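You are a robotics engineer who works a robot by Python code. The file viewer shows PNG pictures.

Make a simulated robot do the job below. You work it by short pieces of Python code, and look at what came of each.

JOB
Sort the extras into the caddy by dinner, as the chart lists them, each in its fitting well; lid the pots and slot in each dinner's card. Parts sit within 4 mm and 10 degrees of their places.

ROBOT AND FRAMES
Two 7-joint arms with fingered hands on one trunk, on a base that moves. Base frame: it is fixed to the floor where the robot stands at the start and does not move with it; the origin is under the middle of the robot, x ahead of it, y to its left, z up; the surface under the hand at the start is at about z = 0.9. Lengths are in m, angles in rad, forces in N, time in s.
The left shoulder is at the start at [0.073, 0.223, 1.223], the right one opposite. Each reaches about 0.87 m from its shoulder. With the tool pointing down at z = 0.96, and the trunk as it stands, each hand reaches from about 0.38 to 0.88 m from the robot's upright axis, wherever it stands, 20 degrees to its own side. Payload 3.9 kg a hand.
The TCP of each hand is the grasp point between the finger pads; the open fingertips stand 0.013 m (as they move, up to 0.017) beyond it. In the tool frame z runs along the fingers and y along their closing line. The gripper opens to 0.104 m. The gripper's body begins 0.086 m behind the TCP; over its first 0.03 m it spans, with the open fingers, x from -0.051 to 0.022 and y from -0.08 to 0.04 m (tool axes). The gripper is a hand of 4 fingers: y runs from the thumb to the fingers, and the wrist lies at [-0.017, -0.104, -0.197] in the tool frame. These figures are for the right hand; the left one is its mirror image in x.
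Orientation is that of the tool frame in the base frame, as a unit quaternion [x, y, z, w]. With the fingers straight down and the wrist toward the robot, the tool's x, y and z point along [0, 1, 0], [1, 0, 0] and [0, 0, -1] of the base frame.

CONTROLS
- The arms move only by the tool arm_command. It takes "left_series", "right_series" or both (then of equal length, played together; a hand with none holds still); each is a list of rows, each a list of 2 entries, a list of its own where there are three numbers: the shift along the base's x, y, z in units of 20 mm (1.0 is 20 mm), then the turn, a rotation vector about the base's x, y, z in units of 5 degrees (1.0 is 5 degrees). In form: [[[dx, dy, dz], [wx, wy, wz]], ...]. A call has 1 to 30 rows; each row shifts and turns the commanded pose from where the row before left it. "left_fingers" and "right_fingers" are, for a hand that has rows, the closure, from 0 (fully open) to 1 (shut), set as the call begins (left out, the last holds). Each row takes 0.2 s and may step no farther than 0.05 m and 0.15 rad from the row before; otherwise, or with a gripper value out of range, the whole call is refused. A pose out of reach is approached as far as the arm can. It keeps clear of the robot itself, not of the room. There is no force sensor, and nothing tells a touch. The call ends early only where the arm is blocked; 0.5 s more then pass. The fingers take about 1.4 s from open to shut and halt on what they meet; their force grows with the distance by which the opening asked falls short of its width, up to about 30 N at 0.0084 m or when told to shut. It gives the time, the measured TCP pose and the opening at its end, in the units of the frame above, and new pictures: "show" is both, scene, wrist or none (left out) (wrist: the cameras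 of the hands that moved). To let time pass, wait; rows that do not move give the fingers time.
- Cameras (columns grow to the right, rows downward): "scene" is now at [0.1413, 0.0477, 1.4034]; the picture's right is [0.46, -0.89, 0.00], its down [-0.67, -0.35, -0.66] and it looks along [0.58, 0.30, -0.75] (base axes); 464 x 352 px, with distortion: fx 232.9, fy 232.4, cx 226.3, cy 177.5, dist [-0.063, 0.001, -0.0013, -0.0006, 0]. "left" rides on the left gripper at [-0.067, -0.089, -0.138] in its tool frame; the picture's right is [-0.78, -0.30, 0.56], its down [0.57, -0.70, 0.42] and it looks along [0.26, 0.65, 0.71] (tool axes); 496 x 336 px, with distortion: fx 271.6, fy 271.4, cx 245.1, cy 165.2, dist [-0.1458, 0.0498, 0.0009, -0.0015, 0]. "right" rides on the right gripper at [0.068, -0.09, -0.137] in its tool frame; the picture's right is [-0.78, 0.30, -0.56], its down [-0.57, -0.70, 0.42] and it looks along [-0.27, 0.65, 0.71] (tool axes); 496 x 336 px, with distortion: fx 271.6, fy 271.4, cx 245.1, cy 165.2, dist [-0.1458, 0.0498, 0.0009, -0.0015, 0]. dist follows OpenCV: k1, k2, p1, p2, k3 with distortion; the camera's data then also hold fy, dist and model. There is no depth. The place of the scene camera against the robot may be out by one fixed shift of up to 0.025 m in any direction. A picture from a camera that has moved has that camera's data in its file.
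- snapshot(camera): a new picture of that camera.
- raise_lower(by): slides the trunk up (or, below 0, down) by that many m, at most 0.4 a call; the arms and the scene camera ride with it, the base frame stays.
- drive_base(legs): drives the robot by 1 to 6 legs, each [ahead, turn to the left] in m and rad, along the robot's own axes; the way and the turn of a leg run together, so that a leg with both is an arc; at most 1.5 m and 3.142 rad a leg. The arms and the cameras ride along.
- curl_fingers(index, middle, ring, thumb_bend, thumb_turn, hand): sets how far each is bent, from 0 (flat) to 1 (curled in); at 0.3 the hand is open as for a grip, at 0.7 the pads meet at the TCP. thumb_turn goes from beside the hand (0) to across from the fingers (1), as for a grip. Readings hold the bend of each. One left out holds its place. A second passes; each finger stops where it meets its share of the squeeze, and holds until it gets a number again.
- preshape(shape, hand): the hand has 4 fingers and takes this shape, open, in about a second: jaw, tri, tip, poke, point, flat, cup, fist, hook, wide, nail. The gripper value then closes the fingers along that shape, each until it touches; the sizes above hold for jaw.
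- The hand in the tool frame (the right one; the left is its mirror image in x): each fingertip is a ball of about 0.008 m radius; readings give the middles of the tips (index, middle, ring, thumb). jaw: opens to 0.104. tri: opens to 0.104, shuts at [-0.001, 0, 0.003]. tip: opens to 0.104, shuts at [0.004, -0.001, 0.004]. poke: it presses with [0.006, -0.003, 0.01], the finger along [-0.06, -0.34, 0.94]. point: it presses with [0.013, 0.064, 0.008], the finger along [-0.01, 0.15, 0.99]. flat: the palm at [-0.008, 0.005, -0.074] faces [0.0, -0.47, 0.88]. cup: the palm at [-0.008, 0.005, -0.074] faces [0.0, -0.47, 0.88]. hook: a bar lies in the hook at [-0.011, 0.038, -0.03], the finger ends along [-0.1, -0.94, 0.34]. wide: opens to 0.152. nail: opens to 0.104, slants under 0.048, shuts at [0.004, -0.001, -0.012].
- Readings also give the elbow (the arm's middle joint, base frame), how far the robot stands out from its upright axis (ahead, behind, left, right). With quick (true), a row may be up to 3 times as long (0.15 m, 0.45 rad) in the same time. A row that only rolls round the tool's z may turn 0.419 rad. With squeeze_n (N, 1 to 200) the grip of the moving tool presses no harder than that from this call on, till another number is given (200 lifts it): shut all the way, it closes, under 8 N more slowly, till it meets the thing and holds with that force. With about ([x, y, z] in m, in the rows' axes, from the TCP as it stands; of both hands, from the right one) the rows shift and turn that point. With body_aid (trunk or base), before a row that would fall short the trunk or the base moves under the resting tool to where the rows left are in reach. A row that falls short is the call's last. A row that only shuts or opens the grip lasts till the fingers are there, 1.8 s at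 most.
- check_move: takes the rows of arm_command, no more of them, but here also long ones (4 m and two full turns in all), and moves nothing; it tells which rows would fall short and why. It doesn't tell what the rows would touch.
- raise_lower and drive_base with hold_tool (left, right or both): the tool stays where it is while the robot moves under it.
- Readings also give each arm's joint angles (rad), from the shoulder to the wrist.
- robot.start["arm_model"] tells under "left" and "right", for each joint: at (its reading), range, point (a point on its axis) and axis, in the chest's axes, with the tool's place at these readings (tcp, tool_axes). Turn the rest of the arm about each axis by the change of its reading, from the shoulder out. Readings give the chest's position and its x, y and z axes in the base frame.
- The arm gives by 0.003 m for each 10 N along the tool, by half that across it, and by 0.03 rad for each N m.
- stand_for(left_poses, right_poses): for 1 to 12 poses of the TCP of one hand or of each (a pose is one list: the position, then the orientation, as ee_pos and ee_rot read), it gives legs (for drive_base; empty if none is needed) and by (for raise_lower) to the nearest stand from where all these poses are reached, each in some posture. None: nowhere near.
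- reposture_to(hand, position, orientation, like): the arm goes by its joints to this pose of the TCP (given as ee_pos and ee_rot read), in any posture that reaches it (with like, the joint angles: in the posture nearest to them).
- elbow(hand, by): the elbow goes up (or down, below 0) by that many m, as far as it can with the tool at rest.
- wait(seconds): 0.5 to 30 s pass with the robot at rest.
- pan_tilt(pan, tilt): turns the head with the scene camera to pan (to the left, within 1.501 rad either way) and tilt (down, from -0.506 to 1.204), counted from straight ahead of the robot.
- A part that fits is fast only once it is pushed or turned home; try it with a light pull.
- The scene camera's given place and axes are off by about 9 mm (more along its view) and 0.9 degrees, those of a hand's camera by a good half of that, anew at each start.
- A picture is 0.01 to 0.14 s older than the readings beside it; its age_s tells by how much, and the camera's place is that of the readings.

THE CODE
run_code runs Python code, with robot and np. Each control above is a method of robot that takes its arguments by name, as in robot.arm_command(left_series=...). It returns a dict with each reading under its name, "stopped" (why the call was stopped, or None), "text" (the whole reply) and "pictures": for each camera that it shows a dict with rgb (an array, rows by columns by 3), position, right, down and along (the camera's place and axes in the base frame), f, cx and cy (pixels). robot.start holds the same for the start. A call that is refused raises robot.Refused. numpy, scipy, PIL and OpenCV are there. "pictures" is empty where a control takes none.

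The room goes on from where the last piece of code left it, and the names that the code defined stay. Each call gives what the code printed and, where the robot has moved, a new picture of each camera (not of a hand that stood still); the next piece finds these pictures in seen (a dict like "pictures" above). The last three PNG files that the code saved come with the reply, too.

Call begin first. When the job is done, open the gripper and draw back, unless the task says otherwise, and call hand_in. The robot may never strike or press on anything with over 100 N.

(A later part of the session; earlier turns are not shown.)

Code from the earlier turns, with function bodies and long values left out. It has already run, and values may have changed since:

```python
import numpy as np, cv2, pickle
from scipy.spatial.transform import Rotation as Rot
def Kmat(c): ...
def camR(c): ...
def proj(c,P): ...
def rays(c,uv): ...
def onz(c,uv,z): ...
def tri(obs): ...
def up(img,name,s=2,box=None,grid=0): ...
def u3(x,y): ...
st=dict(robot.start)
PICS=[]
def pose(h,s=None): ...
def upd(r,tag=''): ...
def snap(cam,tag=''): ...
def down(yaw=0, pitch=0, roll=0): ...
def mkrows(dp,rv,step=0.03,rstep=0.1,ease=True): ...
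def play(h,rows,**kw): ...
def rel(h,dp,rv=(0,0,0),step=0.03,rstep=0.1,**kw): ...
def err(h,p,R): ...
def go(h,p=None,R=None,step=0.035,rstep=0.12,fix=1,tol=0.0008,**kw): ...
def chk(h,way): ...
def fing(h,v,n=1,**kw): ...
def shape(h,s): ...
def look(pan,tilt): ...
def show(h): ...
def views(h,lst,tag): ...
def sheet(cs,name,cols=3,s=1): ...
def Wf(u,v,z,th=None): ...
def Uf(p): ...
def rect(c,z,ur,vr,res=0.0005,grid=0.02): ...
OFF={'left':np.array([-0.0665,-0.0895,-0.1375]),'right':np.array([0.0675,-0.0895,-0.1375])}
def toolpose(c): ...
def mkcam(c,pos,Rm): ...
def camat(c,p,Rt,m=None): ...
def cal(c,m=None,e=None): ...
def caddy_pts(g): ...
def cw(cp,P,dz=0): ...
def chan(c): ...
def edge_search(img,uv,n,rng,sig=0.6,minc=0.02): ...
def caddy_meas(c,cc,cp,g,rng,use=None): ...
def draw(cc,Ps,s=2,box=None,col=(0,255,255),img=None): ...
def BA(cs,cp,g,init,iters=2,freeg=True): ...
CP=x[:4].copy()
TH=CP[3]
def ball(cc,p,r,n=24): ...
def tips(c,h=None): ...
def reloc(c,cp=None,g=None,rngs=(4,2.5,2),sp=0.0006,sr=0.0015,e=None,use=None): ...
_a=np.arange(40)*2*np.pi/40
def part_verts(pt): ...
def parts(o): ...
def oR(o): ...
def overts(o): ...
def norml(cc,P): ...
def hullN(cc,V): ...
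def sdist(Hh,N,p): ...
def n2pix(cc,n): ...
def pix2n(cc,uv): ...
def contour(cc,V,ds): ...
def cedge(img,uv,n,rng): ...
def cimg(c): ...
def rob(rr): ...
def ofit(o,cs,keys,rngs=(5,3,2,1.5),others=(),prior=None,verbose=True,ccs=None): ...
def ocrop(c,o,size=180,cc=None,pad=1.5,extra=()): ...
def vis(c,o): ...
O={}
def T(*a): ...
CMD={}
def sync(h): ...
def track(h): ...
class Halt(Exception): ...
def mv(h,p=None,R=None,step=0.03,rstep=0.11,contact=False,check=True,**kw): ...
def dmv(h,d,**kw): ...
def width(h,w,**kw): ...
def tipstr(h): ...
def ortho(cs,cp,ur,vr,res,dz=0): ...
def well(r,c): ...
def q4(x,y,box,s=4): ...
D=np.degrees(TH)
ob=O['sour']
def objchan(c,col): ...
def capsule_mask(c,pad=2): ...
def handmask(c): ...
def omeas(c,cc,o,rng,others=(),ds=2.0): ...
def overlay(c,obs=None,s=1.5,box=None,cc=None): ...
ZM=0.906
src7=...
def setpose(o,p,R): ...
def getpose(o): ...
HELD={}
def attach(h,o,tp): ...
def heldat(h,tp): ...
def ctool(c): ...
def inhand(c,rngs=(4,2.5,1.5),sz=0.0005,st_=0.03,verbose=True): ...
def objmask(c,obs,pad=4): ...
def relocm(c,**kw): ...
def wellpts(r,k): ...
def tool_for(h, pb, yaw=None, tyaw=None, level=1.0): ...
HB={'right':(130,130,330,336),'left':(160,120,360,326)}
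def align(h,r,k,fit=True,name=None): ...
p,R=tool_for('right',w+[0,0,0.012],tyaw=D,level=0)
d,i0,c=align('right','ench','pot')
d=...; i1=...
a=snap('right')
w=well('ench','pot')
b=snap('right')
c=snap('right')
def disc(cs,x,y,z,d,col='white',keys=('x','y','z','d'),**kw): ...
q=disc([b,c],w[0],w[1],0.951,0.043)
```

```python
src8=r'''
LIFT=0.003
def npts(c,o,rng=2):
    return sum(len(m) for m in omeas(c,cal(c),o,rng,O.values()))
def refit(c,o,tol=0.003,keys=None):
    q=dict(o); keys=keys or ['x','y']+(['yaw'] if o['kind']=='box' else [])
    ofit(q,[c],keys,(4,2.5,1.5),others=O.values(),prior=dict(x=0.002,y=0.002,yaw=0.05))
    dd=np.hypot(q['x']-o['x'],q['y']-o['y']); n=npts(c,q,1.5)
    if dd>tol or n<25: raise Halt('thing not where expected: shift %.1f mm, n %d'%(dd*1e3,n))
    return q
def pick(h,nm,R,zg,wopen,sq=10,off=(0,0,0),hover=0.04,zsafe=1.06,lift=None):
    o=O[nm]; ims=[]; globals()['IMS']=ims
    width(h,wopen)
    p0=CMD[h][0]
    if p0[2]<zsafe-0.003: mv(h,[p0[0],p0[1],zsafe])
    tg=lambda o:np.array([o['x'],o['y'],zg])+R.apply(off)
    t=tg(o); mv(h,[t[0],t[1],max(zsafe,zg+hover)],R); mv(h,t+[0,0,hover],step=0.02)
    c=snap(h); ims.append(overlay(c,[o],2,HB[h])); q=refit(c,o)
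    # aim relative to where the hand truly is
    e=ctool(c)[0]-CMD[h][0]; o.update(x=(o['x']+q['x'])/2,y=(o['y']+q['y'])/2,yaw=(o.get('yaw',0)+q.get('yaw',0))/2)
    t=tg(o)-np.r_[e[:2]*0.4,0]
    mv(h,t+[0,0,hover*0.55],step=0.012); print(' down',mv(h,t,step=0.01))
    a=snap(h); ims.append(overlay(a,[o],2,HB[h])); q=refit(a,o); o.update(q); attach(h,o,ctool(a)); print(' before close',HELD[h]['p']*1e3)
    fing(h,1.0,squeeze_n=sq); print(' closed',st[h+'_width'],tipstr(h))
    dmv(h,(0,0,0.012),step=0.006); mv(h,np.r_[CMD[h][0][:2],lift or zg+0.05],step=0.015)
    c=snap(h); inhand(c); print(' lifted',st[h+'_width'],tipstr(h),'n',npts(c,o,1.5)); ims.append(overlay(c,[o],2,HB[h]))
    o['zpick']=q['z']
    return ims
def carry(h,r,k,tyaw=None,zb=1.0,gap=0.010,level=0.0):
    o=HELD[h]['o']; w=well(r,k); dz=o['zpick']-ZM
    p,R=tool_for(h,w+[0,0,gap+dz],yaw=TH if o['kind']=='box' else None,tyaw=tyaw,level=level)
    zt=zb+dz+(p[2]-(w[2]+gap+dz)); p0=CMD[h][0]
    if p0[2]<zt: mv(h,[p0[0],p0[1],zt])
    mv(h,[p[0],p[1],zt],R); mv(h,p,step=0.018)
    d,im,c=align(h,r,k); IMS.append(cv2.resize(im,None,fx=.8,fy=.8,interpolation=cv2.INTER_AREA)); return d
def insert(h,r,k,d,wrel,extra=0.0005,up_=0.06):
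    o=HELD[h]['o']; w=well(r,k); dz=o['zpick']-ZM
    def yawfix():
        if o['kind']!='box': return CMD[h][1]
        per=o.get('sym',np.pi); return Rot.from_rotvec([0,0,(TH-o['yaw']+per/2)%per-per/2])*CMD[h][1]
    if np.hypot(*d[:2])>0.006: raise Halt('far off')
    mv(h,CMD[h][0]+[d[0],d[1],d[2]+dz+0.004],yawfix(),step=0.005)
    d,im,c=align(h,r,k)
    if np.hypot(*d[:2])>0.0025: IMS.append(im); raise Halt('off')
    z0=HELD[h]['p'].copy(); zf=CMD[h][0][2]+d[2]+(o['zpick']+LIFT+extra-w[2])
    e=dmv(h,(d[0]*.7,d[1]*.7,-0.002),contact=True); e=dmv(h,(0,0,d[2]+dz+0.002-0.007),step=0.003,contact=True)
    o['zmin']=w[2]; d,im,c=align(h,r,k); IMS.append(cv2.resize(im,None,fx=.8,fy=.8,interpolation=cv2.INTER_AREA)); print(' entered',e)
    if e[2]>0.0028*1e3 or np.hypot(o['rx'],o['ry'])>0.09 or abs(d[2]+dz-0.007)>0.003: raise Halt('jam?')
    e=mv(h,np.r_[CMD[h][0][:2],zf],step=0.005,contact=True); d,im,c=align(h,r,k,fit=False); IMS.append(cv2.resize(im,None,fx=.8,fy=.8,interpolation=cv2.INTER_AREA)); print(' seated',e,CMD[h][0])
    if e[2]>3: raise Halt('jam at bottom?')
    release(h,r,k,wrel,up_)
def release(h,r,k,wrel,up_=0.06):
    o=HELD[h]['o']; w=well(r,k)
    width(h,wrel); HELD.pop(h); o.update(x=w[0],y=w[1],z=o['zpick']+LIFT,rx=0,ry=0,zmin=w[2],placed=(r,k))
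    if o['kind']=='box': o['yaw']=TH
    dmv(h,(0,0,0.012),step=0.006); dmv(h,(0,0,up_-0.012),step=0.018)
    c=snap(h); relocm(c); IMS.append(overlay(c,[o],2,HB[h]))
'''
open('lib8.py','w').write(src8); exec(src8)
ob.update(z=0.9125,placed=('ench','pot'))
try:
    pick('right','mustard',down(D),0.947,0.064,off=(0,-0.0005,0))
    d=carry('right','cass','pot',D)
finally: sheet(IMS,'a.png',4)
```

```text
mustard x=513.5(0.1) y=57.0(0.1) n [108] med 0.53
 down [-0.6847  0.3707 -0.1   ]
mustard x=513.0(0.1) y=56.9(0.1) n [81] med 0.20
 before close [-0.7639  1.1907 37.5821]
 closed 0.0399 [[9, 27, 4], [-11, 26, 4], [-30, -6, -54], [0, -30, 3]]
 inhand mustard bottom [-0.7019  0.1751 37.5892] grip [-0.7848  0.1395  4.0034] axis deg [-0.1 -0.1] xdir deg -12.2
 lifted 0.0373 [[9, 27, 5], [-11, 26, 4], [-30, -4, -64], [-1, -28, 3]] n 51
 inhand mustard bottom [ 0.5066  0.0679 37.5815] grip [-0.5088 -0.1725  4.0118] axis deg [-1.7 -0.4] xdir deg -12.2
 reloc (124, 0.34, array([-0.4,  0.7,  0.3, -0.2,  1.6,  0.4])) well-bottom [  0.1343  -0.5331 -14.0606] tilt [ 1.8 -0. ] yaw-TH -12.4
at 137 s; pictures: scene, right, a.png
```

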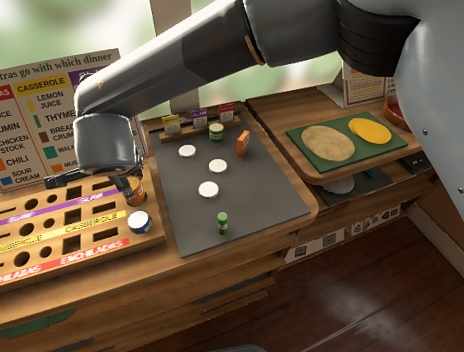

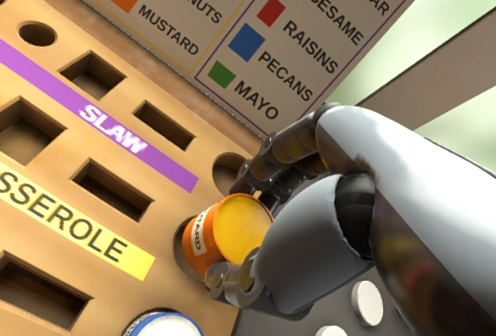

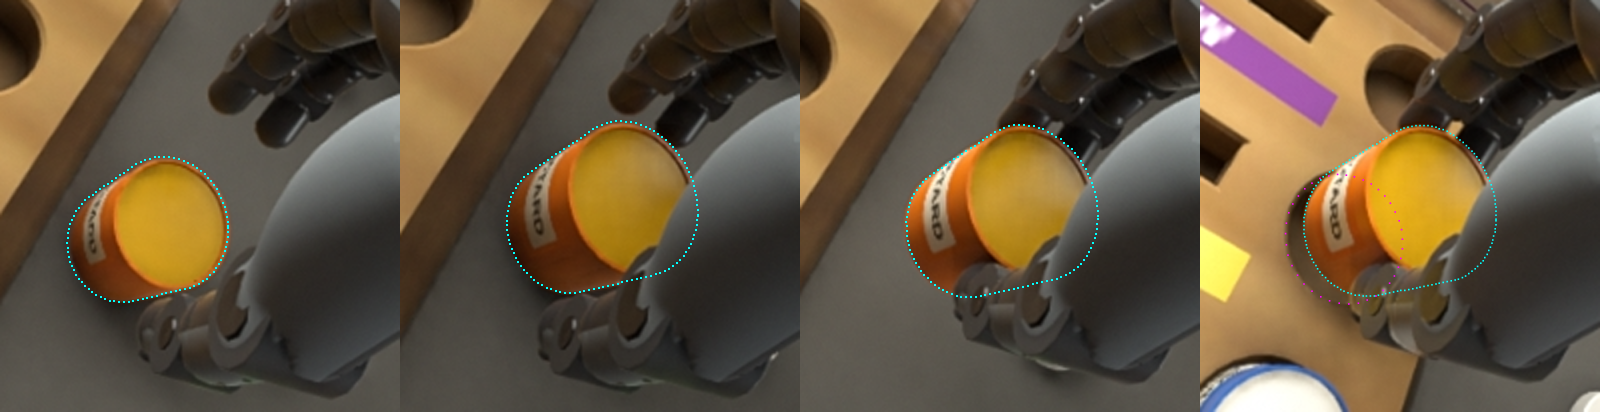

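```python
src9=r'''
def align(h,r,k,fit=True,commit=False):
    c=snap(h); heldat(h,ctool(c)); rl=relocm(c,sp=0.001,sr=0.002); H=HELD[h]; p0,R0=H['p'].copy(),H['R']
    if fit:
        inhand(c,verbose=False); H['shift']=H['p']-p0; H['turn']=(H['R']*R0.inv()).as_rotvec()
        s='fit shift %s turn %s'%((H['shift']*1e3).round(1),np.degrees(H['turn']).round(1))
        if not commit: H['p'],H['R']=p0,R0
    else: s=''
    o=heldat(h,ctool(c)); po,Ro=getpose(o); w=well(r,k); d=w-po
    print(' reloc',None if rl is None else (rl[0],rl[2][:3].round(1)),'well-bottom',(d*1e3).round(1),'tilt',np.degrees([o['rx'],o['ry']]).round(1),'yaw-TH %.1f'%np.degrees(o['yaw']-TH),s)
    im=overlay(c,[o],2,HB[h]); im=draw(cal(c),wellpts(r,k),2,HB[h],(255,0,255),im)
    return d,im,c
def carry(h,r,k,tyaw=None,zb=1.0,gap=0.010,level=0.0):
    o=HELD[h]['o']; w=well(r,k); dz=o['zpick']-ZM
    p,R=tool_for(h,w+[0,0,gap+dz],yaw=TH if o['kind']=='box' else None,tyaw=tyaw,level=level)
    zt=zb+dz+(p[2]-(w[2]+gap+dz)); p0=CMD[h][0]
    if p0[2]<zt: mv(h,[p0[0],p0[1],zt])
    mv(h,[p[0],p[1],zt],R); mv(h,p,step=0.018)
    d,im,c=align(h,r,k); IMS.append(im); return d
def insert(h,r,k,d,wrel,extra=0.0003,up_=0.06):
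    H=HELD[h]; o=H['o']; w=well(r,k); dz=o['zpick']-ZM
    def yawfix():
        if o['kind']!='box': return CMD[h][1]
        per=o.get('sym',np.pi); return Rot.from_rotvec([0,0,(TH-o['yaw']+per/2)%per-per/2])*CMD[h][1]
    if np.hypot(*d[:2])>0.006 or np.linalg.norm(H.get('shift',0))>0.003: raise Halt('far off')
    mv(h,CMD[h][0]+[d[0],d[1],d[2]+dz+0.004],yawfix(),step=0.005)
    d,im,c=align(h,r,k)
    if np.hypot(*d[:2])>0.0025: IMS.append(im); raise Halt('off')
    zf=CMD[h][0][2]+d[2]+(o['zpick']+LIFT+extra-w[2])
    e=dmv(h,(d[0]*.7,d[1]*.7,-0.002),contact=True); e=dmv(h,(0,0,d[2]+dz+0.002-0.007),step=0.003,contact=True)
    o['zmin']=w[2]; d,im,c=align(h,r,k); IMS.append(im); print(' entered',e)
    if e[2]>2.8 or np.linalg.norm(H['turn'])>0.08 or np.linalg.norm(H['shift'])>0.004 or abs(d[2]+dz-0.007)>0.003: raise Halt('jam?')
    e=mv(h,np.r_[CMD[h][0][:2],zf],step=0.005,contact=True); d,im,c=align(h,r,k,fit=False); IMS.append(im); print(' seated',e,CMD[h][0])
    if e[2]>3: raise Halt('jam at bottom?')
    release(h,r,k,wrel,up_)
'''
open('lib9.py','w').write(src9); exec(src9)
HELD['right']['p']=np.array([-0.0005,0.0002,0.0376]); HELD['right']['R']=down(D).inv()
IMS=[]
try:
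    d,im,c=align('right','cass','pot'); insert('right','cass','pot',d,0.056)
finally: sheet(IMS,'a.png',4)
```

```text
reloc (124, array([-0.4,  0.7,  0.4])) well-bottom [ -0.2   0.4 -14.1] tilt [0. 0.] yaw-TH -12.0 fit shift [ 1.  -0.1 -0. ] turn [-0.4  1.7 -0. ]
 reloc (121, array([-0.1, -0.1, -1.5])) well-bottom [ 0.2 -0.5 -8.3] tilt [ 0.1 -0. ] yaw-TH -12.0 fit shift [ 1.1 -0.1 -0. ] turn [-0.4  1.8  0. ]
 reloc (113, array([-0.1,  1.1,  0.1])) well-bottom [-0.   0.4  4.6] tilt [0.1 0. ] yaw-TH -11.9 fit shift [-1.1 -0.5 -0. ] turn [ 0.3 -0.7  0. ]
 entered [-0.0303 -1.4601 -0.3369]
 reloc (104, array([-0.1, -0.2, -0.5])) well-bottom [ 0.2 -0.2 22.7] tilt [ 0.1 -0. ] yaw-TH -12.0 
 seated [-0.4303  0.0399  1.3981] [0.5223 0.1579 0.9494]
at 146 s; pictures: scene, right, a.png
```

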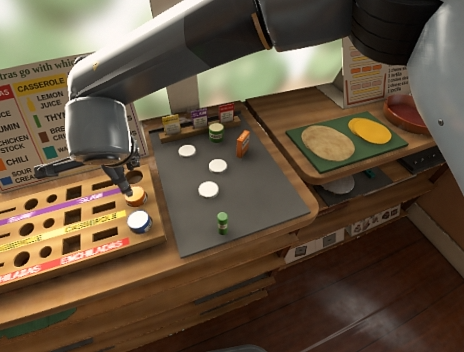

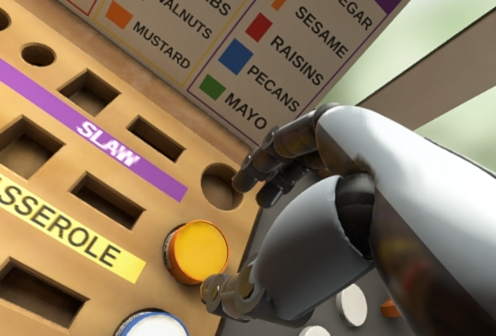

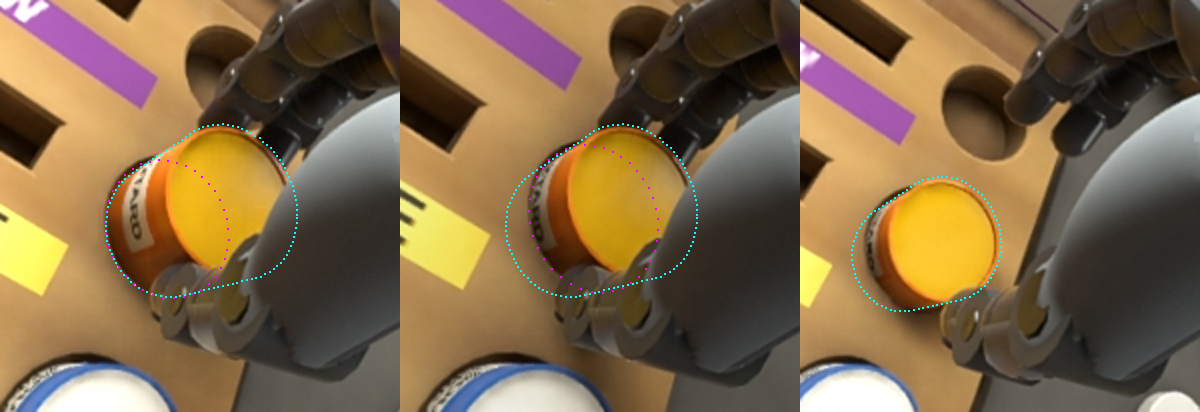

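```python
ob=O['mayo']; w=well('slaw','pot')
for yw in(D-90,D-80,D-70,D-60):
    t=chk('right',[((0.55,0.1,1.06),down(D)),((ob['x'],ob['y'],1.06),down(yw)),((ob['x'],ob['y'],0.947),down(yw)),((ob['x'],ob['y'],1.05),down(yw)),((w[0],w[1],1.05),down(D)),((w[0],w[1],0.945),down(D))])['text']
    print(round(yw),t.split('\n')[0][:400])
show('right')
print('chart',Uf(T((0,u3(849,452)),(2,u3(1186,190)),(1,u3(300,372)))[0]),Uf(T((0,u3(494,91)),(2,u3(316,345)))[0]),Uf(T((0,u3(917,134)),(7,(394,62)),(23,(432,70)))[0]))
```

```text
-78 right hand would fall short: row 2, 3, 4, 5 (row 2: joint 4 at its end (1 is at the shoulder); short by 0.031 m and 0.175 rad; another posture of the arm reaches the last pose; with body_aid the robot looks for a place from which the rows are in reach)
-68 right hand would fall short: row 2, 3, 4 (row 2: joint 4 at its end (1 is at the shoulder); short by 0.014 m and 0.07 rad; another posture of the arm reaches the last pose; with body_aid the robot looks for a place from which the rows are in reach)
-58 right hand would fall short: row 3 (row 3: joint 3 at its end (1 is at the shoulder); short by 0.019 m and 0.0 rad; another posture of the arm reaches the last pose; with body_aid the robot looks for a place from which the rows are in reach)
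-48 every row is in reach
right [0.522  0.1578 1.0098] [0.632 0.775 0.002 0.   ] w 0.0561 q [2.072, 0.384, -1.85, 1.466, -1.667, 0.906, -1.712] elb [0.3441, -0.1698, 1.3704]
chart [ 0.7175 -0.0035  0.9073] [0.8697 0.4156 1.1622] [ 0.8621 -0.0018  1.1658]
at 146 s; pictures: scene
```

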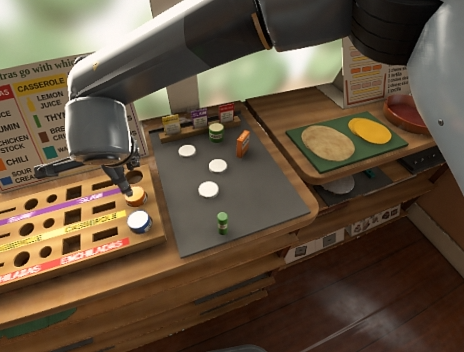

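```python
src10=r'''
AM=robot.start['arm_model']
def fk(h,q,full=False):
    m=AM[h]; R=np.eye(3); t=np.zeros(3); J=[]; A=[]
    for i in range(7):
        p=np.array(m['point'][i]); a=np.array(m['axis'][i]); a=a/np.linalg.norm(a)
        J.append(R@p+t); A.append(R@a)
        Ri=cv2.Rodrigues(a*(q[i]-m['at'][i]))[0]; t=t+R@(p-Ri@p); R=R@Ri
    p=R@np.array(m['tcp'])+t; Rt=R@np.array(m['tool_axes']).T
    return (p,Rt,np.array(J),np.array(A)) if full else (p,Rt)
def chest(base=None):
    if base is None: return np.array(st['chest position']),Rot.from_matrix(np.array(st['chest axes']).T)
    return np.array([base[0],base[1],base[3]]),Rot.from_rotvec([0,0,base[2]])
def ik(h,p,R,q0,base=None,it=60,margin=0.03):
    cp_,cR=chest(base); p=cR.inv().apply(np.asarray(p)-cp_); Rm=(cR.inv()*R).as_matrix(); lo,hi=np.array(AM[h]['range']).T; q=np.clip(np.array(q0,float),lo+margin,hi-margin)
    for k in range(it):
        pp,RR,J,A=fk(h,q,True); e=np.r_[p-pp,0.2*cv2.Rodrigues(Rm@RR.T)[0].ravel()]
        if np.linalg.norm(e)<2e-4: break
        Jm=np.vstack([np.cross(A,pp-J).T,0.2*A.T]); dq=Jm.T@np.linalg.solve(Jm@Jm.T+1e-4*np.eye(6),e)
        blk=((q<=lo+margin+1e-6)&(dq<0))|((q>=hi-margin-1e-6)&(dq>0))
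        if blk.any(): Jm[:,blk]=0; dq=Jm.T@np.linalg.solve(Jm@Jm.T+1e-4*np.eye(6),e)
        dq*=min(1,0.4/max(np.abs(dq).max(),1e-9)); q=np.clip(q+dq,lo+margin,hi-margin)
    return q,np.linalg.norm(e),cp_+cR.apply(J[3])
def postures(h,p,R,base=None,n=40,seed=0):
    rg=np.random.default_rng(seed); lo,hi=np.array(AM[h]['range']).T; out=[]
    for i in range(n):
        q,e,el=ik(h,p,R,rg.uniform(lo,hi),base)
        if e<1e-3: out.append((float(np.minimum(q-lo,hi-q).min()),q,el))
    return sorted(out,key=lambda a:-a[0])
'''
open('lib10.py','w').write(src10); exec(src10)
cp_,cR=chest(); print(cp_+cR.apply(fk('right',st['right_joint angles'])[0]),st['right_ee_pos'])
for yw in(D-75,D+75,D+90):
    print(yw)
    for m,q,el in postures('right',(ob['x'],ob['y'],0.947),down(yw))[:6]: print('  %.2f'%m,q.round(2),el.round(2))
print('well')
for m,q,el in postures('right',(w[0],w[1],0.95),down(D+40))[:6]: print('  %.2f'%m,q.round(2),el.round(2))
```

```text
[0.5227 0.158  1.0104] [0.522, 0.1578, 1.0098]
-63.168233704670435
86.83176629532957
101.83176629532957
well
  0.75 [ 1.73  0.4  -1.82  1.47  1.35 -0.52  0.76] [ 0.38 -0.2   1.28]
  0.65 [ 1.11  0.25 -1.05  1.41  0.86 -1.08  0.38] [ 0.35 -0.21  1.11]
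  0.55 [ 1.9   0.34 -2.02  1.47  1.49 -0.35  0.82] [ 0.37 -0.18  1.32]
  0.26 [ 2.18  0.09 -2.3   1.37  2.51 -0.14  0.2 ] [ 0.33 -0.09  1.36]
  0.12 [ 0.89 -0.06 -0.35  1.14 -2.63  1.28  2.88] [ 0.31 -0.16  1.05]
  0.10 [ 2.11  0.17 -2.47  1.36  0.59  0.14  2.03] [ 0.34 -0.12  1.35]
at 146 s; pictures: none, as the robot has not moved
```

```python
mv('right',(0.45,0.10,1.10),down(D))
mv('right',(0.40,-0.02,1.12),down(D,-38)); a=snap('right')
mv('right',(0.36,-0.18,1.12),down(D,-38)); b=snap('right')
show('right'); up(a,'a.png',2,None,20); up(b,'b.png',2,None,20)
```

```text
right [ 0.3602 -0.181   1.1189] [ 0.5962  0.7332 -0.2541 -0.2061] w 0.0561 q [2.011, 1.578, -1.801, 2.093, -1.15, 1.473, -2.539] elb [0.1917, -0.4575, 1.3625]
at 151 s; pictures: scene, right, a.png, b.png
```

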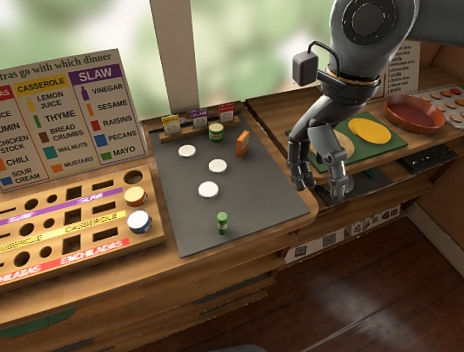

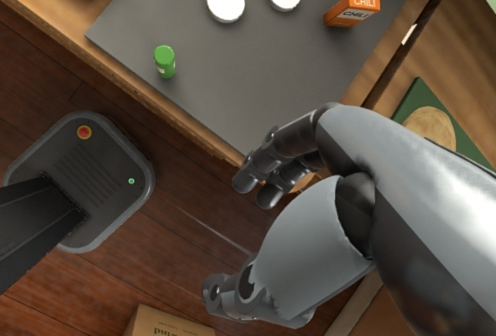

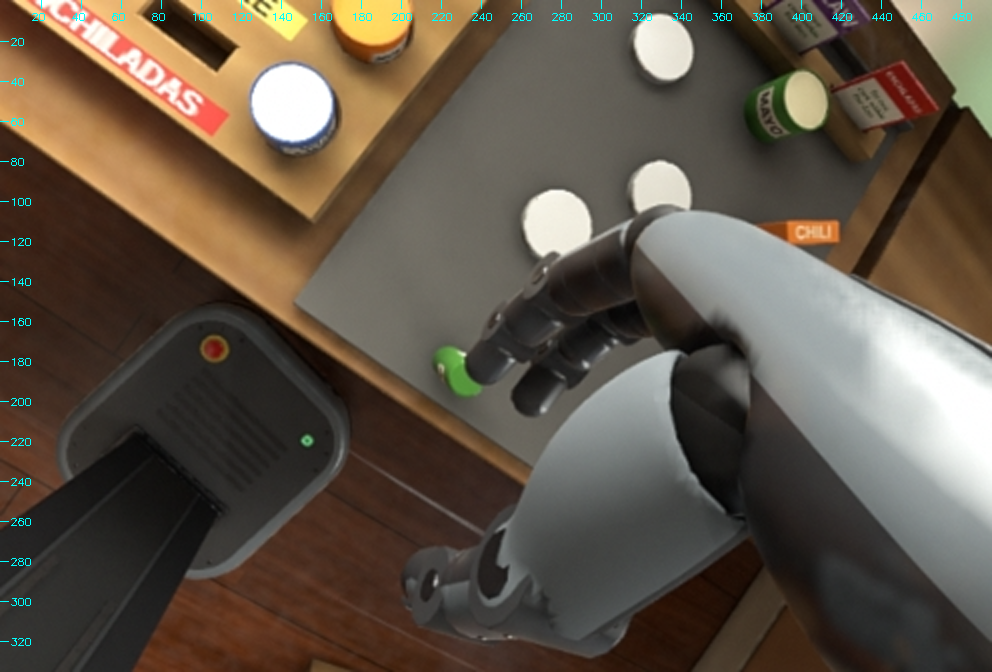

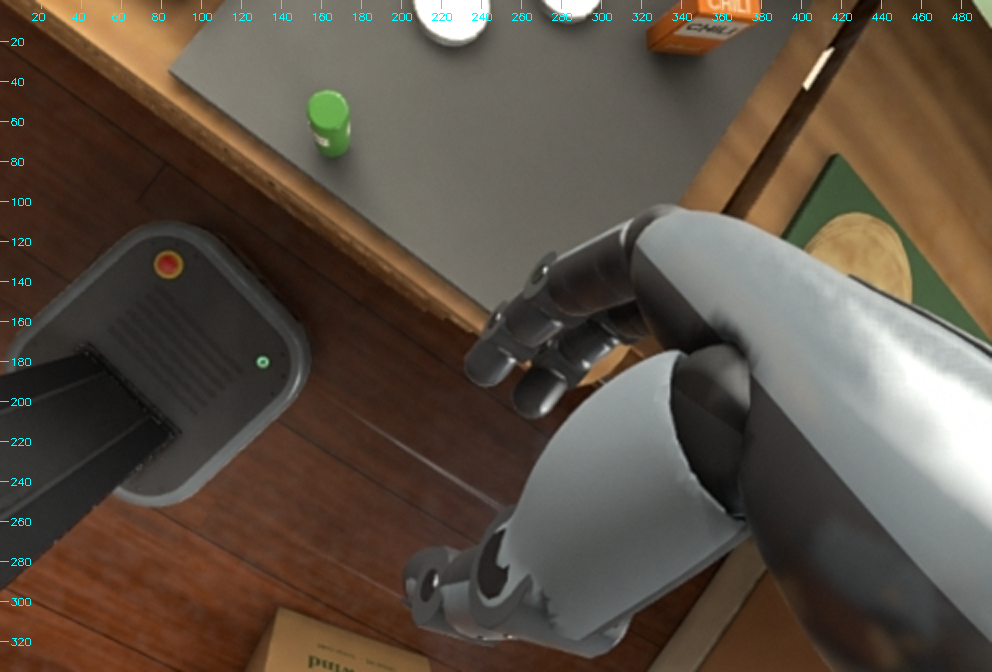

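```python
def h2(x,y): return ((x+.5)/2-.5,(y+.5)/2-.5)
print('cams',Uf(cal(a)['position']),Uf(cal(b)['position']))
print('estop',tri([(cal(a),h2(214,348)),(cal(b),h2(168,264))]),'led',tri([(cal(a),h2(307,440)),(cal(b),h2(263,362))]))
print('mat corner',Uf(tri([(cal(a),h2(294,302)),(cal(b),h2(168,70))])[0]))
for z in(0.9,0.6,0.3): print(z,Uf(onz(cal(b),[h2(200,165),h2(400,310),h2(60,60)],z)).round(3).tolist(),Uf(onz(cal(a),[h2(100,190),h2(400,418)],z)).round(3).tolist())
for z in(0.1,0.2,0.3): print('base',z,onz(cal(b),[h2(205,237),h2(250,280),h2(300,335),h2(311,360),h2(290,410),h2(165,222),h2(120,240)],z).round(3)[:,:2].tolist())
# shelf corners seen by the head camera
S5=cal(PICS[5]); S0=cal(PICS[0])
for nm,p5,p0 in(('sh1L',h2(68,348),u3(100,636)),('sh2L',h2(139,384),u3(184,710)),('sh3L',h2(188,407),u3(262,774))):
    print(nm,[Uf(onz(S5,p5,z))[0].round(3).tolist() for z in(0.75,0.6,0.45,0.3)])
S3=cal(PICS[3]); S8=cal(PICS[8])
print('wall foot',Uf(onz(S3,[h2(130,428),h2(250,385)],0.0)),Uf(onz(S8,[h2(60,408),h2(140,335)],0.0)))
print('counter left',Uf(onz(S8,[h2(146,345),h2(160,335),h2(300,411),h2(320,225)],0.903)))
print('wall/window corner',Uf(onz(cal(PICS[6]),[h2(462,190),h2(530,157),h2(715,120),h2(420,650)],0.905)))
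```

```text
cams [ 0.4085 -0.0383  1.2747] [ 0.3386 -0.1869  1.2742]
estop (array([0.1418, 0.1201, 0.242 ]), [0.1, 0.1]) led (array([ 0.1399, -0.12  ,  0.2349]), [0.1, 0.1])
mat corner [ 0.3748 -0.017   0.9047]
0.9 [[0.338, -0.066, 0.9], [0.338, -0.226, 0.9], [0.34, 0.038, 0.9]] [[0.361, 0.122, 0.9], [0.35, -0.121, 0.9]]
0.6 [[0.338, 0.03, 0.6], [0.338, -0.257, 0.6], [0.341, 0.218, 0.6]] [[0.324, 0.251, 0.6], [0.303, -0.187, 0.6]]
0.3 [[0.338, 0.127, 0.3], [0.338, -0.288, 0.3], [0.343, 0.398, 0.3]] [[0.286, 0.38, 0.3], [0.256, -0.254, 0.3]]
base 0.1 [[0.201, 0.143], [0.208, 0.02], [0.204, -0.131], [0.184, -0.185], [0.078, -0.233], [0.163, 0.217], [0.074, 0.249]]
base 0.2 [[0.216, 0.122], [0.222, 0.009], [0.218, -0.13], [0.2, -0.179], [0.103, -0.222], [0.181, 0.189], [0.099, 0.218]]
base 0.3 [[0.23, 0.1], [0.235, -0.003], [0.232, -0.128], [0.216, -0.173], [0.128, -0.212], [0.199, 0.161], [0.125, 0.188]]
sh1L [[0.319, 0.588, 0.75], [0.365, 0.729, 0.6], [0.411, 0.871, 0.45], [0.457, 1.013, 0.3]]
sh2L [[0.276, 0.459, 0.75], [0.312, 0.569, 0.6], [0.347, 0.679, 0.45], [0.383, 0.789, 0.3]]
sh3L [[0.251, 0.378, 0.75], [0.28, 0.469, 0.6], [0.309, 0.559, 0.45], [0.339, 0.649, 0.3]]
wall foot [[0.2718 2.1127 0.    ]
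 [0.7978 1.9969 0.    ]] [[0.3358 2.0053 0.    ]
 [0.7857 2.1269 0.    ]]
counter left [[0.3718 0.7704 0.903 ]
 [0.3996 0.7723 0.903 ]
 [0.4034 0.4531 0.903 ]
 [0.8206 0.7974 0.903 ]]
wall/window corner [[0.9133 0.7646 0.905 ]
 [0.9162 0.6635 0.905 ]
 [0.8535 0.4538 0.905 ]
 [0.3957 0.7744 0.905 ]]
at 151 s; pictures: none, as the robot has not moved
```

```python
rough={k:Uf(onz(S8,h2(*p),0.906))[0] for k,p in dict(cumin=(327,230),hot=(352,236),lemon=(348,258),sesame=(362,268),raisins=(384,250),pecans=(407,266),crumbs=(386,294),cocoa=(328,285),vinegar=(285,295),walnuts=(258,283),stock=(250,340),soy=(297,373)).items()}
print({k:v[:2].round(3).tolist() for k,v in rough.items()})
def best(h,uvz,yw,base):
    P=postures(h,Wf(*uvz),down(D+yw),base,n=10); return round(P[0][0],2) if P else None
for bu,bv in((0.06,0.25),(0.075,0.24)):
    b0=Wf(bu,bv,0); base=(b0[0],b0[1],TH,1.22); print('stand',bu,bv)
    print(' R',{n:best('right',u,y,base) for n,u,y in(('mayo',(.717,-.219,.947),-75),('cardE',(.77,-.274,.975),0),('thyme',(.40,-.123,.96),0),('chili',(.628,-.27,.96),40),('slotE',(.46,.372,.98),0),('slotS',(.61,.372,.98),0),('potS',(.61,.056,.95),0),('boxE',(.46,.133,.96),0),('jarC',(.536,.259,.96),0))})
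    print(' L',{n:best('left',u,y,base) for n,u,y in(('cumin',(*rough['cumin'][:2],.96),0),('cumin30',(*rough['cumin'][:2],.96),30),('cumin90',(*rough['cumin'][:2],.96),90),('hot',(*rough['hot'][:2],.96),0),('stock',(*rough['stock'][:2],.95),0),('cartE',(.46,.205,.95),0),('boxS',(.61,.133,.96),0),('boxC',(.536,.133,.96),0),('botE',(.46,.308,.96),0))})
```

```text
{'cumin': [0.807, 0.764], 'hot': [0.815, 0.7], 'lemon': [0.743, 0.65], 'sesame': [0.729, 0.603], 'raisins': [0.804, 0.606], 'pecans': [0.78, 0.532], 'crumbs': [0.684, 0.512], 'cocoa': [0.651, 0.621], 'vinegar': [0.587, 0.667], 'walnuts': [0.588, 0.739], 'stock': [0.469, 0.627], 'soy': [0.454, 0.507]}
stand 0.06 0.25
 R {'mayo': 0.48, 'cardE': 0.42, 'thyme': 0.13, 'chili': 0.91, 'slotE': 0.29, 'slotS': 0.54, 'potS': 0.53, 'boxE': 0.05, 'jarC': 0.46}
 L {'cumin': 0.26, 'cumin30': 0.37, 'cumin90': None, 'hot': 0.3, 'stock': 0.22, 'cartE': 0.27, 'boxS': 0.5, 'boxC': 0.44, 'botE': 0.13}
stand 0.075 0.24
 R {'mayo': 0.44, 'cardE': 0.32, 'thyme': 0.09, 'chili': 0.95, 'slotE': 0.25, 'slotS': 0.54, 'potS': 0.5, 'boxE': 0.03, 'jarC': 0.43}
 L {'cumin': 0.19, 'cumin30': 0.5, 'cumin90': None, 'hot': 0.27, 'stock': 0.25, 'cartE': 0.23, 'boxS': 0.49, 'boxC': 0.42, 'botE': 0.07}
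at 151 s; pictures: none, as the robot has not moved
```

```python
ob=O['thyme']
mv('right',(ob['x']+0.01,ob['y']-0.06,1.04),down(D,0)); a2=snap('right')
mv('right',(ob['x']-0.02,ob['y']-0.045,1.03),down(D-15,15)); b2=snap('right')
ofit(ob,[a2,b2,b,PICS[24]],['x','y','z','h','d']); show('right')
sheet([ocrop(k,ob,330) for k in(a2,b2,b)],'a.png',3)
```

```text
thyme x=418.4(0.1) y=-38.7(0.0) z=911.3(0.4) h=62.9(0.5) d=22.0(0.1) n [69, 92, 45, 52] med 0.56
right [ 0.3993 -0.0829  1.0299] [0.7218 0.6798 0.088  0.095 ] w 0.0561 q [2.663, 0.698, -2.262, 2.506, -2.089, 0.967, -0.665] elb [0.2243, -0.2282, 1.5065]
at 155 s; pictures: scene, right, a.png
```

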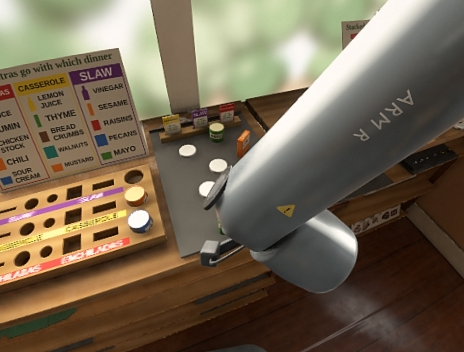

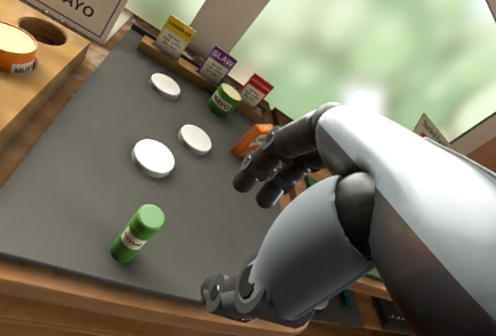

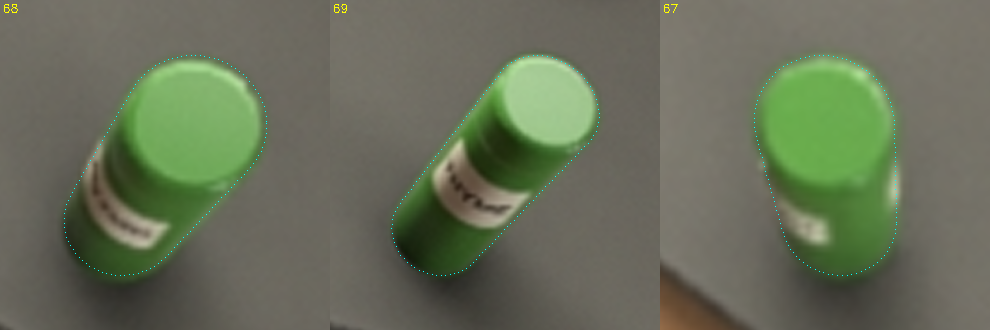

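```python
try:
    pick('right','thyme',down(D),0.959,0.044,off=(0.001,-0.001,0),sq=8)
    d=carry('right','cass','jar',D)
finally: sheet(IMS,'a.png',4)
show('right')
```

```text
thyme x=417.8(0.1) y=-38.7(0.1) n [80] med 0.26
 down [0.4951 0.6834 0.6   ]
thyme x=418.3(0.1) y=-38.2(0.1) n [62] med 0.17
 before close [-0.5349  0.4779 47.843 ]
 closed 0.0143 [[8, 12, 4], [-11, 13, 4], [-30, -7, -58], [0, -19, 2]]
 inhand thyme bottom [-1.0036 -0.2954 47.8427] grip [-2.0715 -0.638   4.0187] axis deg [-1.4 -0.4] xdir deg -11.7
 lifted 0.0143 [[8, 12, 4], [-11, 13, 4], [-30, -5, -65], [0, -19, 3]] n 36
Traceback (most recent call last):
  File "code37", line 3, in <module>
    d=carry('right','cass','jar',D)
Halt: right hand would fall short: row 14, 15 (row 14: the arm would meet the robot's body; short by 0.019 m and 0.0 rad; no clear posture reaches the last pose from here; it does with the tool turned by [0.262, 0.052, 0.0] rad about the base axes; with body_aid the robot looks for a place from which the rows are in reach)
right fingertips at the last pose, as now bent (base frame): [[0.491, 0.367, 1.049], [0.495, 0.349, 1.049], [0.483, 0.326, 1.118], [0.463, 0.353, 1.05]]
at 167 s; pictures: scene, right, a.png
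```

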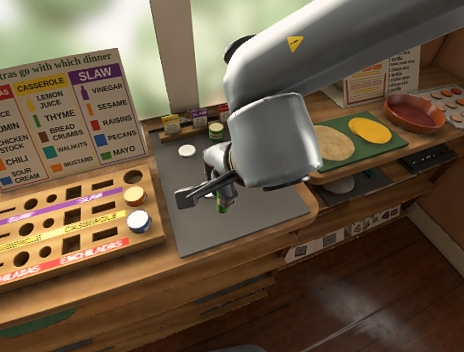

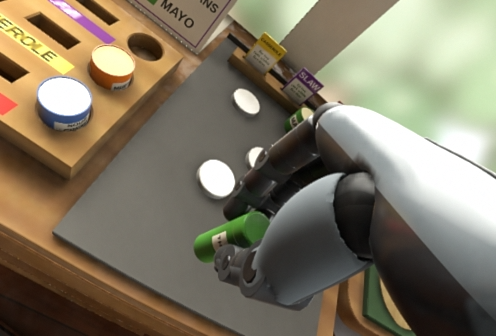

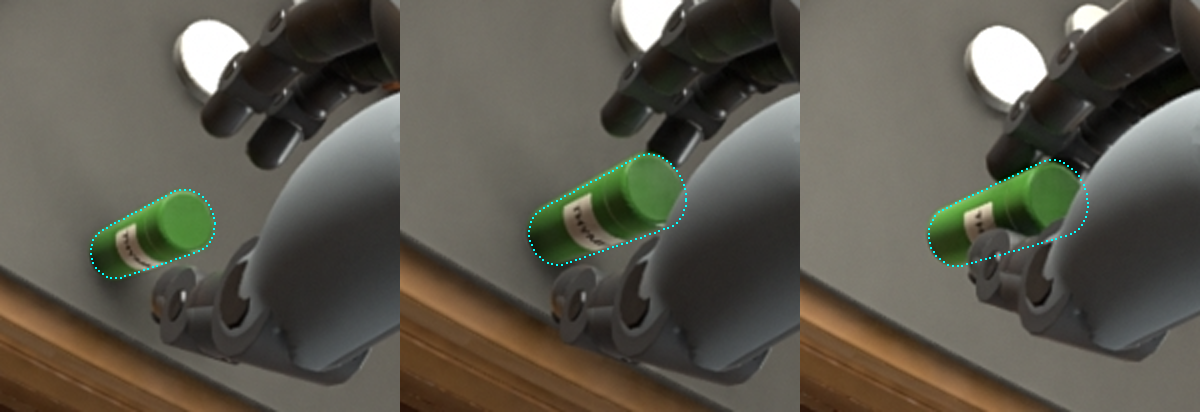

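```python
w=well('cass','jar')
for yw in(D+20,D+35,D+50,D+65):
    t=chk('right',[((w[0],w[1],1.05),down(yw)),((w[0],w[1],0.96),down(yw))])['text']
    print(round(yw),t.split('\n')[0][:300])
show('right'); show('left')
```

```text
32 right hand would fall short: row 1, 2 (row 1: the arm would meet the robot's body; short by 0.013 m and 0.017 rad; no clear posture reaches the last pose from here; it does with the base 0.1 m ahead and 0.0 to the left; it does with the tool turned by [0.227, 0.14, 0.0] rad about the base axes; with
47 every row is in reach
62 right hand would fall short: row 1, 2 (row 1: joint 7 at its end (1 is at the shoulder); short by 0.005 m and 0.017 rad; another posture of the arm reaches the last pose; with body_aid the robot looks for a place from which the rows are in reach)
77 right hand would fall short: row 1, 2 (row 1: joint 7 at its end (1 is at the shoulder); short by 0.066 m and 0.192 rad; another posture of the arm reaches the last pose; with body_aid the robot looks for a place from which the rows are in reach)
right [ 0.4164 -0.0379  1.0522] [ 0.632  0.775 -0.002  0.   ] w 0.0143 q [2.517, 1.0, -2.217, 2.278, -1.712, 0.724, -1.578] elb [0.2351, -0.3179, 1.4733]
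left [0.3999 0.579  1.1405] [ 0.5728  0.8197  0.004  -0.001 ] w 0.1034 q [-0.264, 1.101, 0.867, 2.063, 1.121, -1.663, 0.326] elb [0.035, 0.4917, 1.1134]
at 167 s; pictures: scene
```

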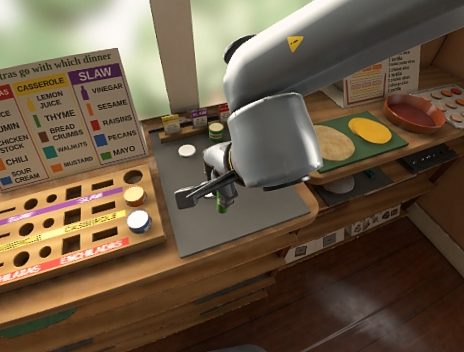

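```python
mv('left',(0.36,0.68,1.16),down(D+20))
IMS=[]
try:
    d=carry('right','cass','jar',47)
finally: sheet([up(PICS[-1],None,1.2)]+IMS,'a.png',4)
show('right')
```

```text
reloc (147, array([ 0.8, -0.2, -0.1])) well-bottom [  0.1  -0.2 -14.6] tilt [1.6 0.9] yaw-TH 23.4 fit shift [-1.1 -0.8  0. ] turn [ 0.3 -0.4 -0. ]
right [0.4799 0.3569 0.9977] [ 0.3671  0.9302  0.002  -0.003 ] w 0.0129 q [1.831, -0.126, -1.546, 0.771, -1.557, 0.812, -2.599] elb [0.3312, -0.0567, 1.2612]
at 174 s; pictures: scene, right, left, a.png
```

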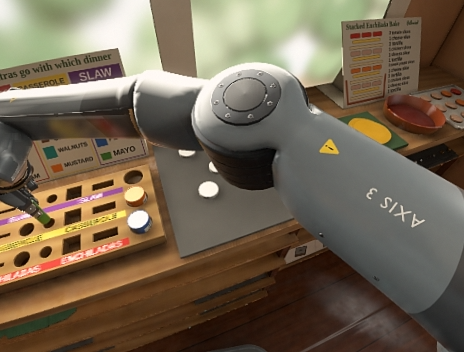

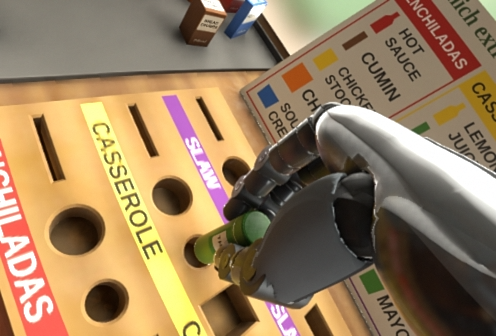

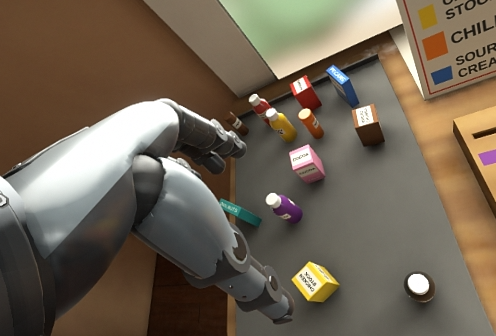

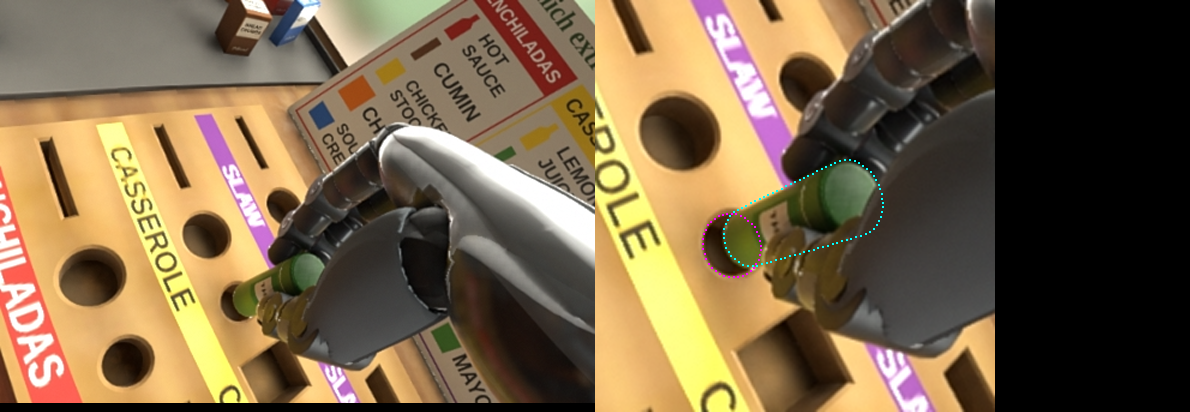

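```python
IMS=[]
try: insert('right','cass','jar',d,0.034)
finally: sheet(IMS,'a.png',4)
```

```text
reloc (146, array([-0.1,  0.1, -0.3])) well-bottom [ 0.1  0.4 -8.7] tilt [1.6 0.8] yaw-TH 23.4 fit shift [-1.1 -0.6  0. ] turn [ 0.1 -0.3 -0. ]
 reloc (138, array([ 0.9, -0.3, -1.4])) well-bottom [ 0.6 -0.2  1. ] tilt [1.6 0.8] yaw-TH 23.4 fit shift [-0.9 -0.7 -0. ] turn [ 0.2 -0.2 -0. ]
 entered [-1.6685  0.4604  1.3045]
 reloc (130, array([ 0. ,  0.5, -1. ])) well-bottom [ 0.6 -0.1 19.5] tilt [1.6 0.8] yaw-TH 23.4 
 seated [-0.7685 -0.4396  1.3395] [0.4806 0.357  0.9636]
at 182 s; pictures: scene, right, a.png
```

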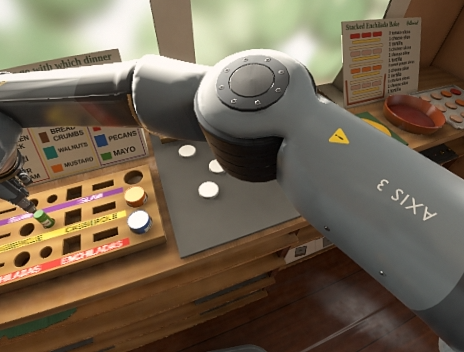

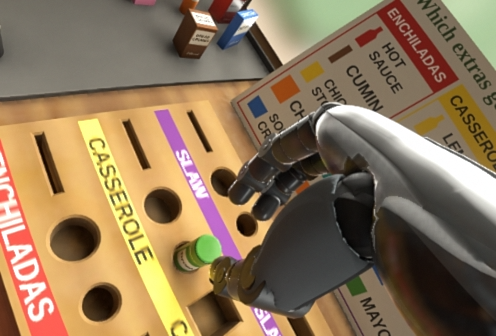

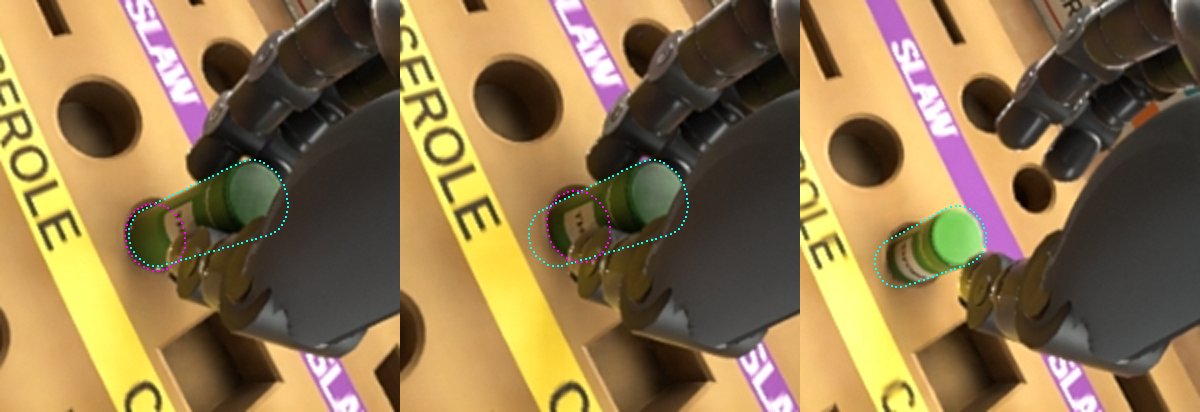

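```python
ob=O['chili']; w=well('ench','box'); yw=np.degrees(ob['yaw'])
mv('right',np.r_[CMD['right'][0][:2],1.06]); mv('right',(0.52,0.08,1.08),down(D+15)); show('right')
print(chk('right',[((ob['x'],ob['y'],1.06),down(yw)),((ob['x'],ob['y'],0.96),down(yw)),((ob['x'],ob['y'],1.06),down(yw)),((w[0],w[1],1.06),down(D)),((w[0],w[1],0.96),down(D))])['text'])
for m,q,el in postures('right',(ob['x'],ob['y'],0.96),down(yw))[:8]: print('  %.2f'%m,q.round(2),el.round(2))
print()
for m,q,el in postures('right',(w[0],w[1],0.96),down(D))[:8]: print('  %.2f'%m,q.round(2),el.round(2))
```

```text
right [0.5198 0.0794 1.0795] [ 0.522  0.853 -0.001  0.002] w 0.0335 q [1.934, 0.813, -1.642, 1.723, -1.669, 0.909, -2.178] elb [0.3392, -0.2972, 1.3676]
right hand would fall short: row 1, 2, 3, 4 (row 1: joint 7 at its end (1 is at the shoulder); short by 0.119 m and 0.192 rad; another posture of the arm reaches the last pose; with body_aid the robot looks for a place from which the rows are in reach)
right fingertips at the last pose, as now bent (base frame): [[0.457, 0.233, 0.956], [0.461, 0.213, 0.956], [0.434, 0.188, 1.014], [0.409, 0.213, 0.957]]
  0.98 [ 0.96  0.88 -0.87  1.54  1.39 -1.01 -0.2 ] [ 0.31 -0.39  1.15]
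  0.97 [ 1.44  1.04 -1.56  1.55  1.83 -0.64 -0.22] [ 0.32 -0.39  1.26]
  0.96 [ 1.3   1.03 -1.38  1.55  1.7  -0.73 -0.19] [ 0.32 -0.4   1.23]
  0.68 [ 1.45  1.   -1.75  1.2  -0.78  0.64  2.32] [ 0.33 -0.38  1.26]
  0.59 [ 0.76  0.49 -0.18  1.15 -2.13  1.36  2.42] [ 0.3  -0.32  1.06]
  0.52 [ 1.13  0.94 -1.17  1.15 -1.28  0.87  2.48] [ 0.32 -0.39  1.19]
  0.51 [ 1.79  0.94 -2.03  1.48  2.36 -0.45 -0.49] [ 0.34 -0.35  1.33]
  0.50 [ 0.89  0.76 -0.64  1.13 -1.71  1.12  2.5 ] [ 0.31 -0.37  1.12]

  0.61 [ 1.66  0.21 -1.64  1.82  0.88 -1.35  1.92] [ 0.38 -0.16  1.25]
  0.55 [ 2.13  0.15 -1.92  1.84  1.16 -0.97  2.15] [ 0.33 -0.1   1.36]
  0.53 [ 1.48  0.17 -1.29  1.52 -2.34  1.47 -1.68] [ 0.37 -0.16  1.2 ]
  0.33 [ 1.11  0.07 -1.31  1.74  0.43 -1.68  1.52] [ 0.34 -0.16  1.1 ]
  0.33 [ 2.59 -0.07 -2.17  1.84  1.42 -0.51  2.33] [ 0.23 -0.03  1.42]
  0.20 [ 1.16  0.08 -1.05  1.57 -2.67  1.64 -1.91] [ 0.35 -0.16  1.12]
  0.04 [ 0.47 -0.37 -0.99  1.56 -0.33 -1.69  0.88] [ 0.19 -0.09  0.99]
  0.03 [ 1.02  0.01 -0.94  1.59 -2.83  1.7  -2.04] [ 0.33 -0.16  1.08]
at 186 s; pictures: scene, right
```

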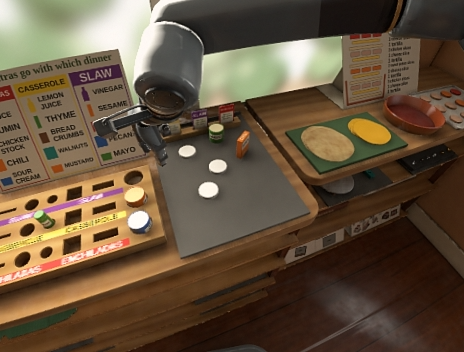

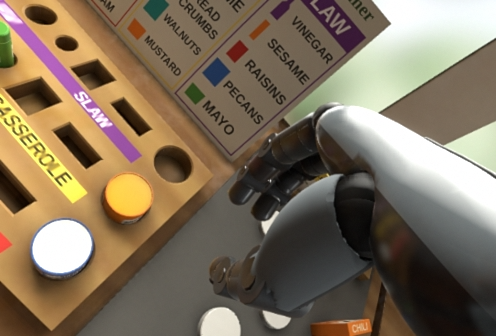

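```python
def simpath(h,q1):
    q0=np.array(st[h+'_joint angles']); cp_,cR=chest(); pts=[]
    for t in np.linspace(0,1,21):
        p,R,J,A=fk(h,q0+(q1-q0)*t,True); pts.append([Uf(cp_+cR.apply(x)) for x in(p,p+R@OFF[h],J[5],J[3])])
    pts=np.array(pts)
    for k,n in enumerate(('tcp','cam','wrist','elbow')): print(' ',n,pts[:,k].min(0).round(2),pts[:,k].max(0).round(2))
mv('right',(0.52,-0.16,1.20),down(D)); show('right')
q1,e,el=ik('right',(0.52,-0.16,1.20),down(D+10),[1.4,1.3,-1.3,1.9,1.5,-1.0,0.5]); print(q1,e,el); simpath('right',q1)
```

```text
right [ 0.5211 -0.1599  1.1999] [ 0.6281  0.7781  0.001  -0.001 ] w 0.0335 q [1.997, 1.566, -1.606, 1.936, -1.433, 1.117, -2.536] elb [0.1924, -0.4548, 1.3715]
[ 1.5862  1.5946 -1.1332  2.2807  1.5994 -1.1546  0.767 ] 3.504067618482749e-05 [ 0.1953 -0.4707  1.3326]
  tcp [ 0.47 -0.28  1.2 ] [ 0.58 -0.09  1.5 ]
  cam [ 0.38 -0.32  1.33] [ 0.45 -0.17  1.5 ]
  wrist [ 0.35 -0.3   1.4 ] [ 0.38 -0.27  1.45]
  elbow [ 0.09 -0.5   1.33] [ 0.1  -0.49  1.37]
at 188 s; pictures: scene, right
```

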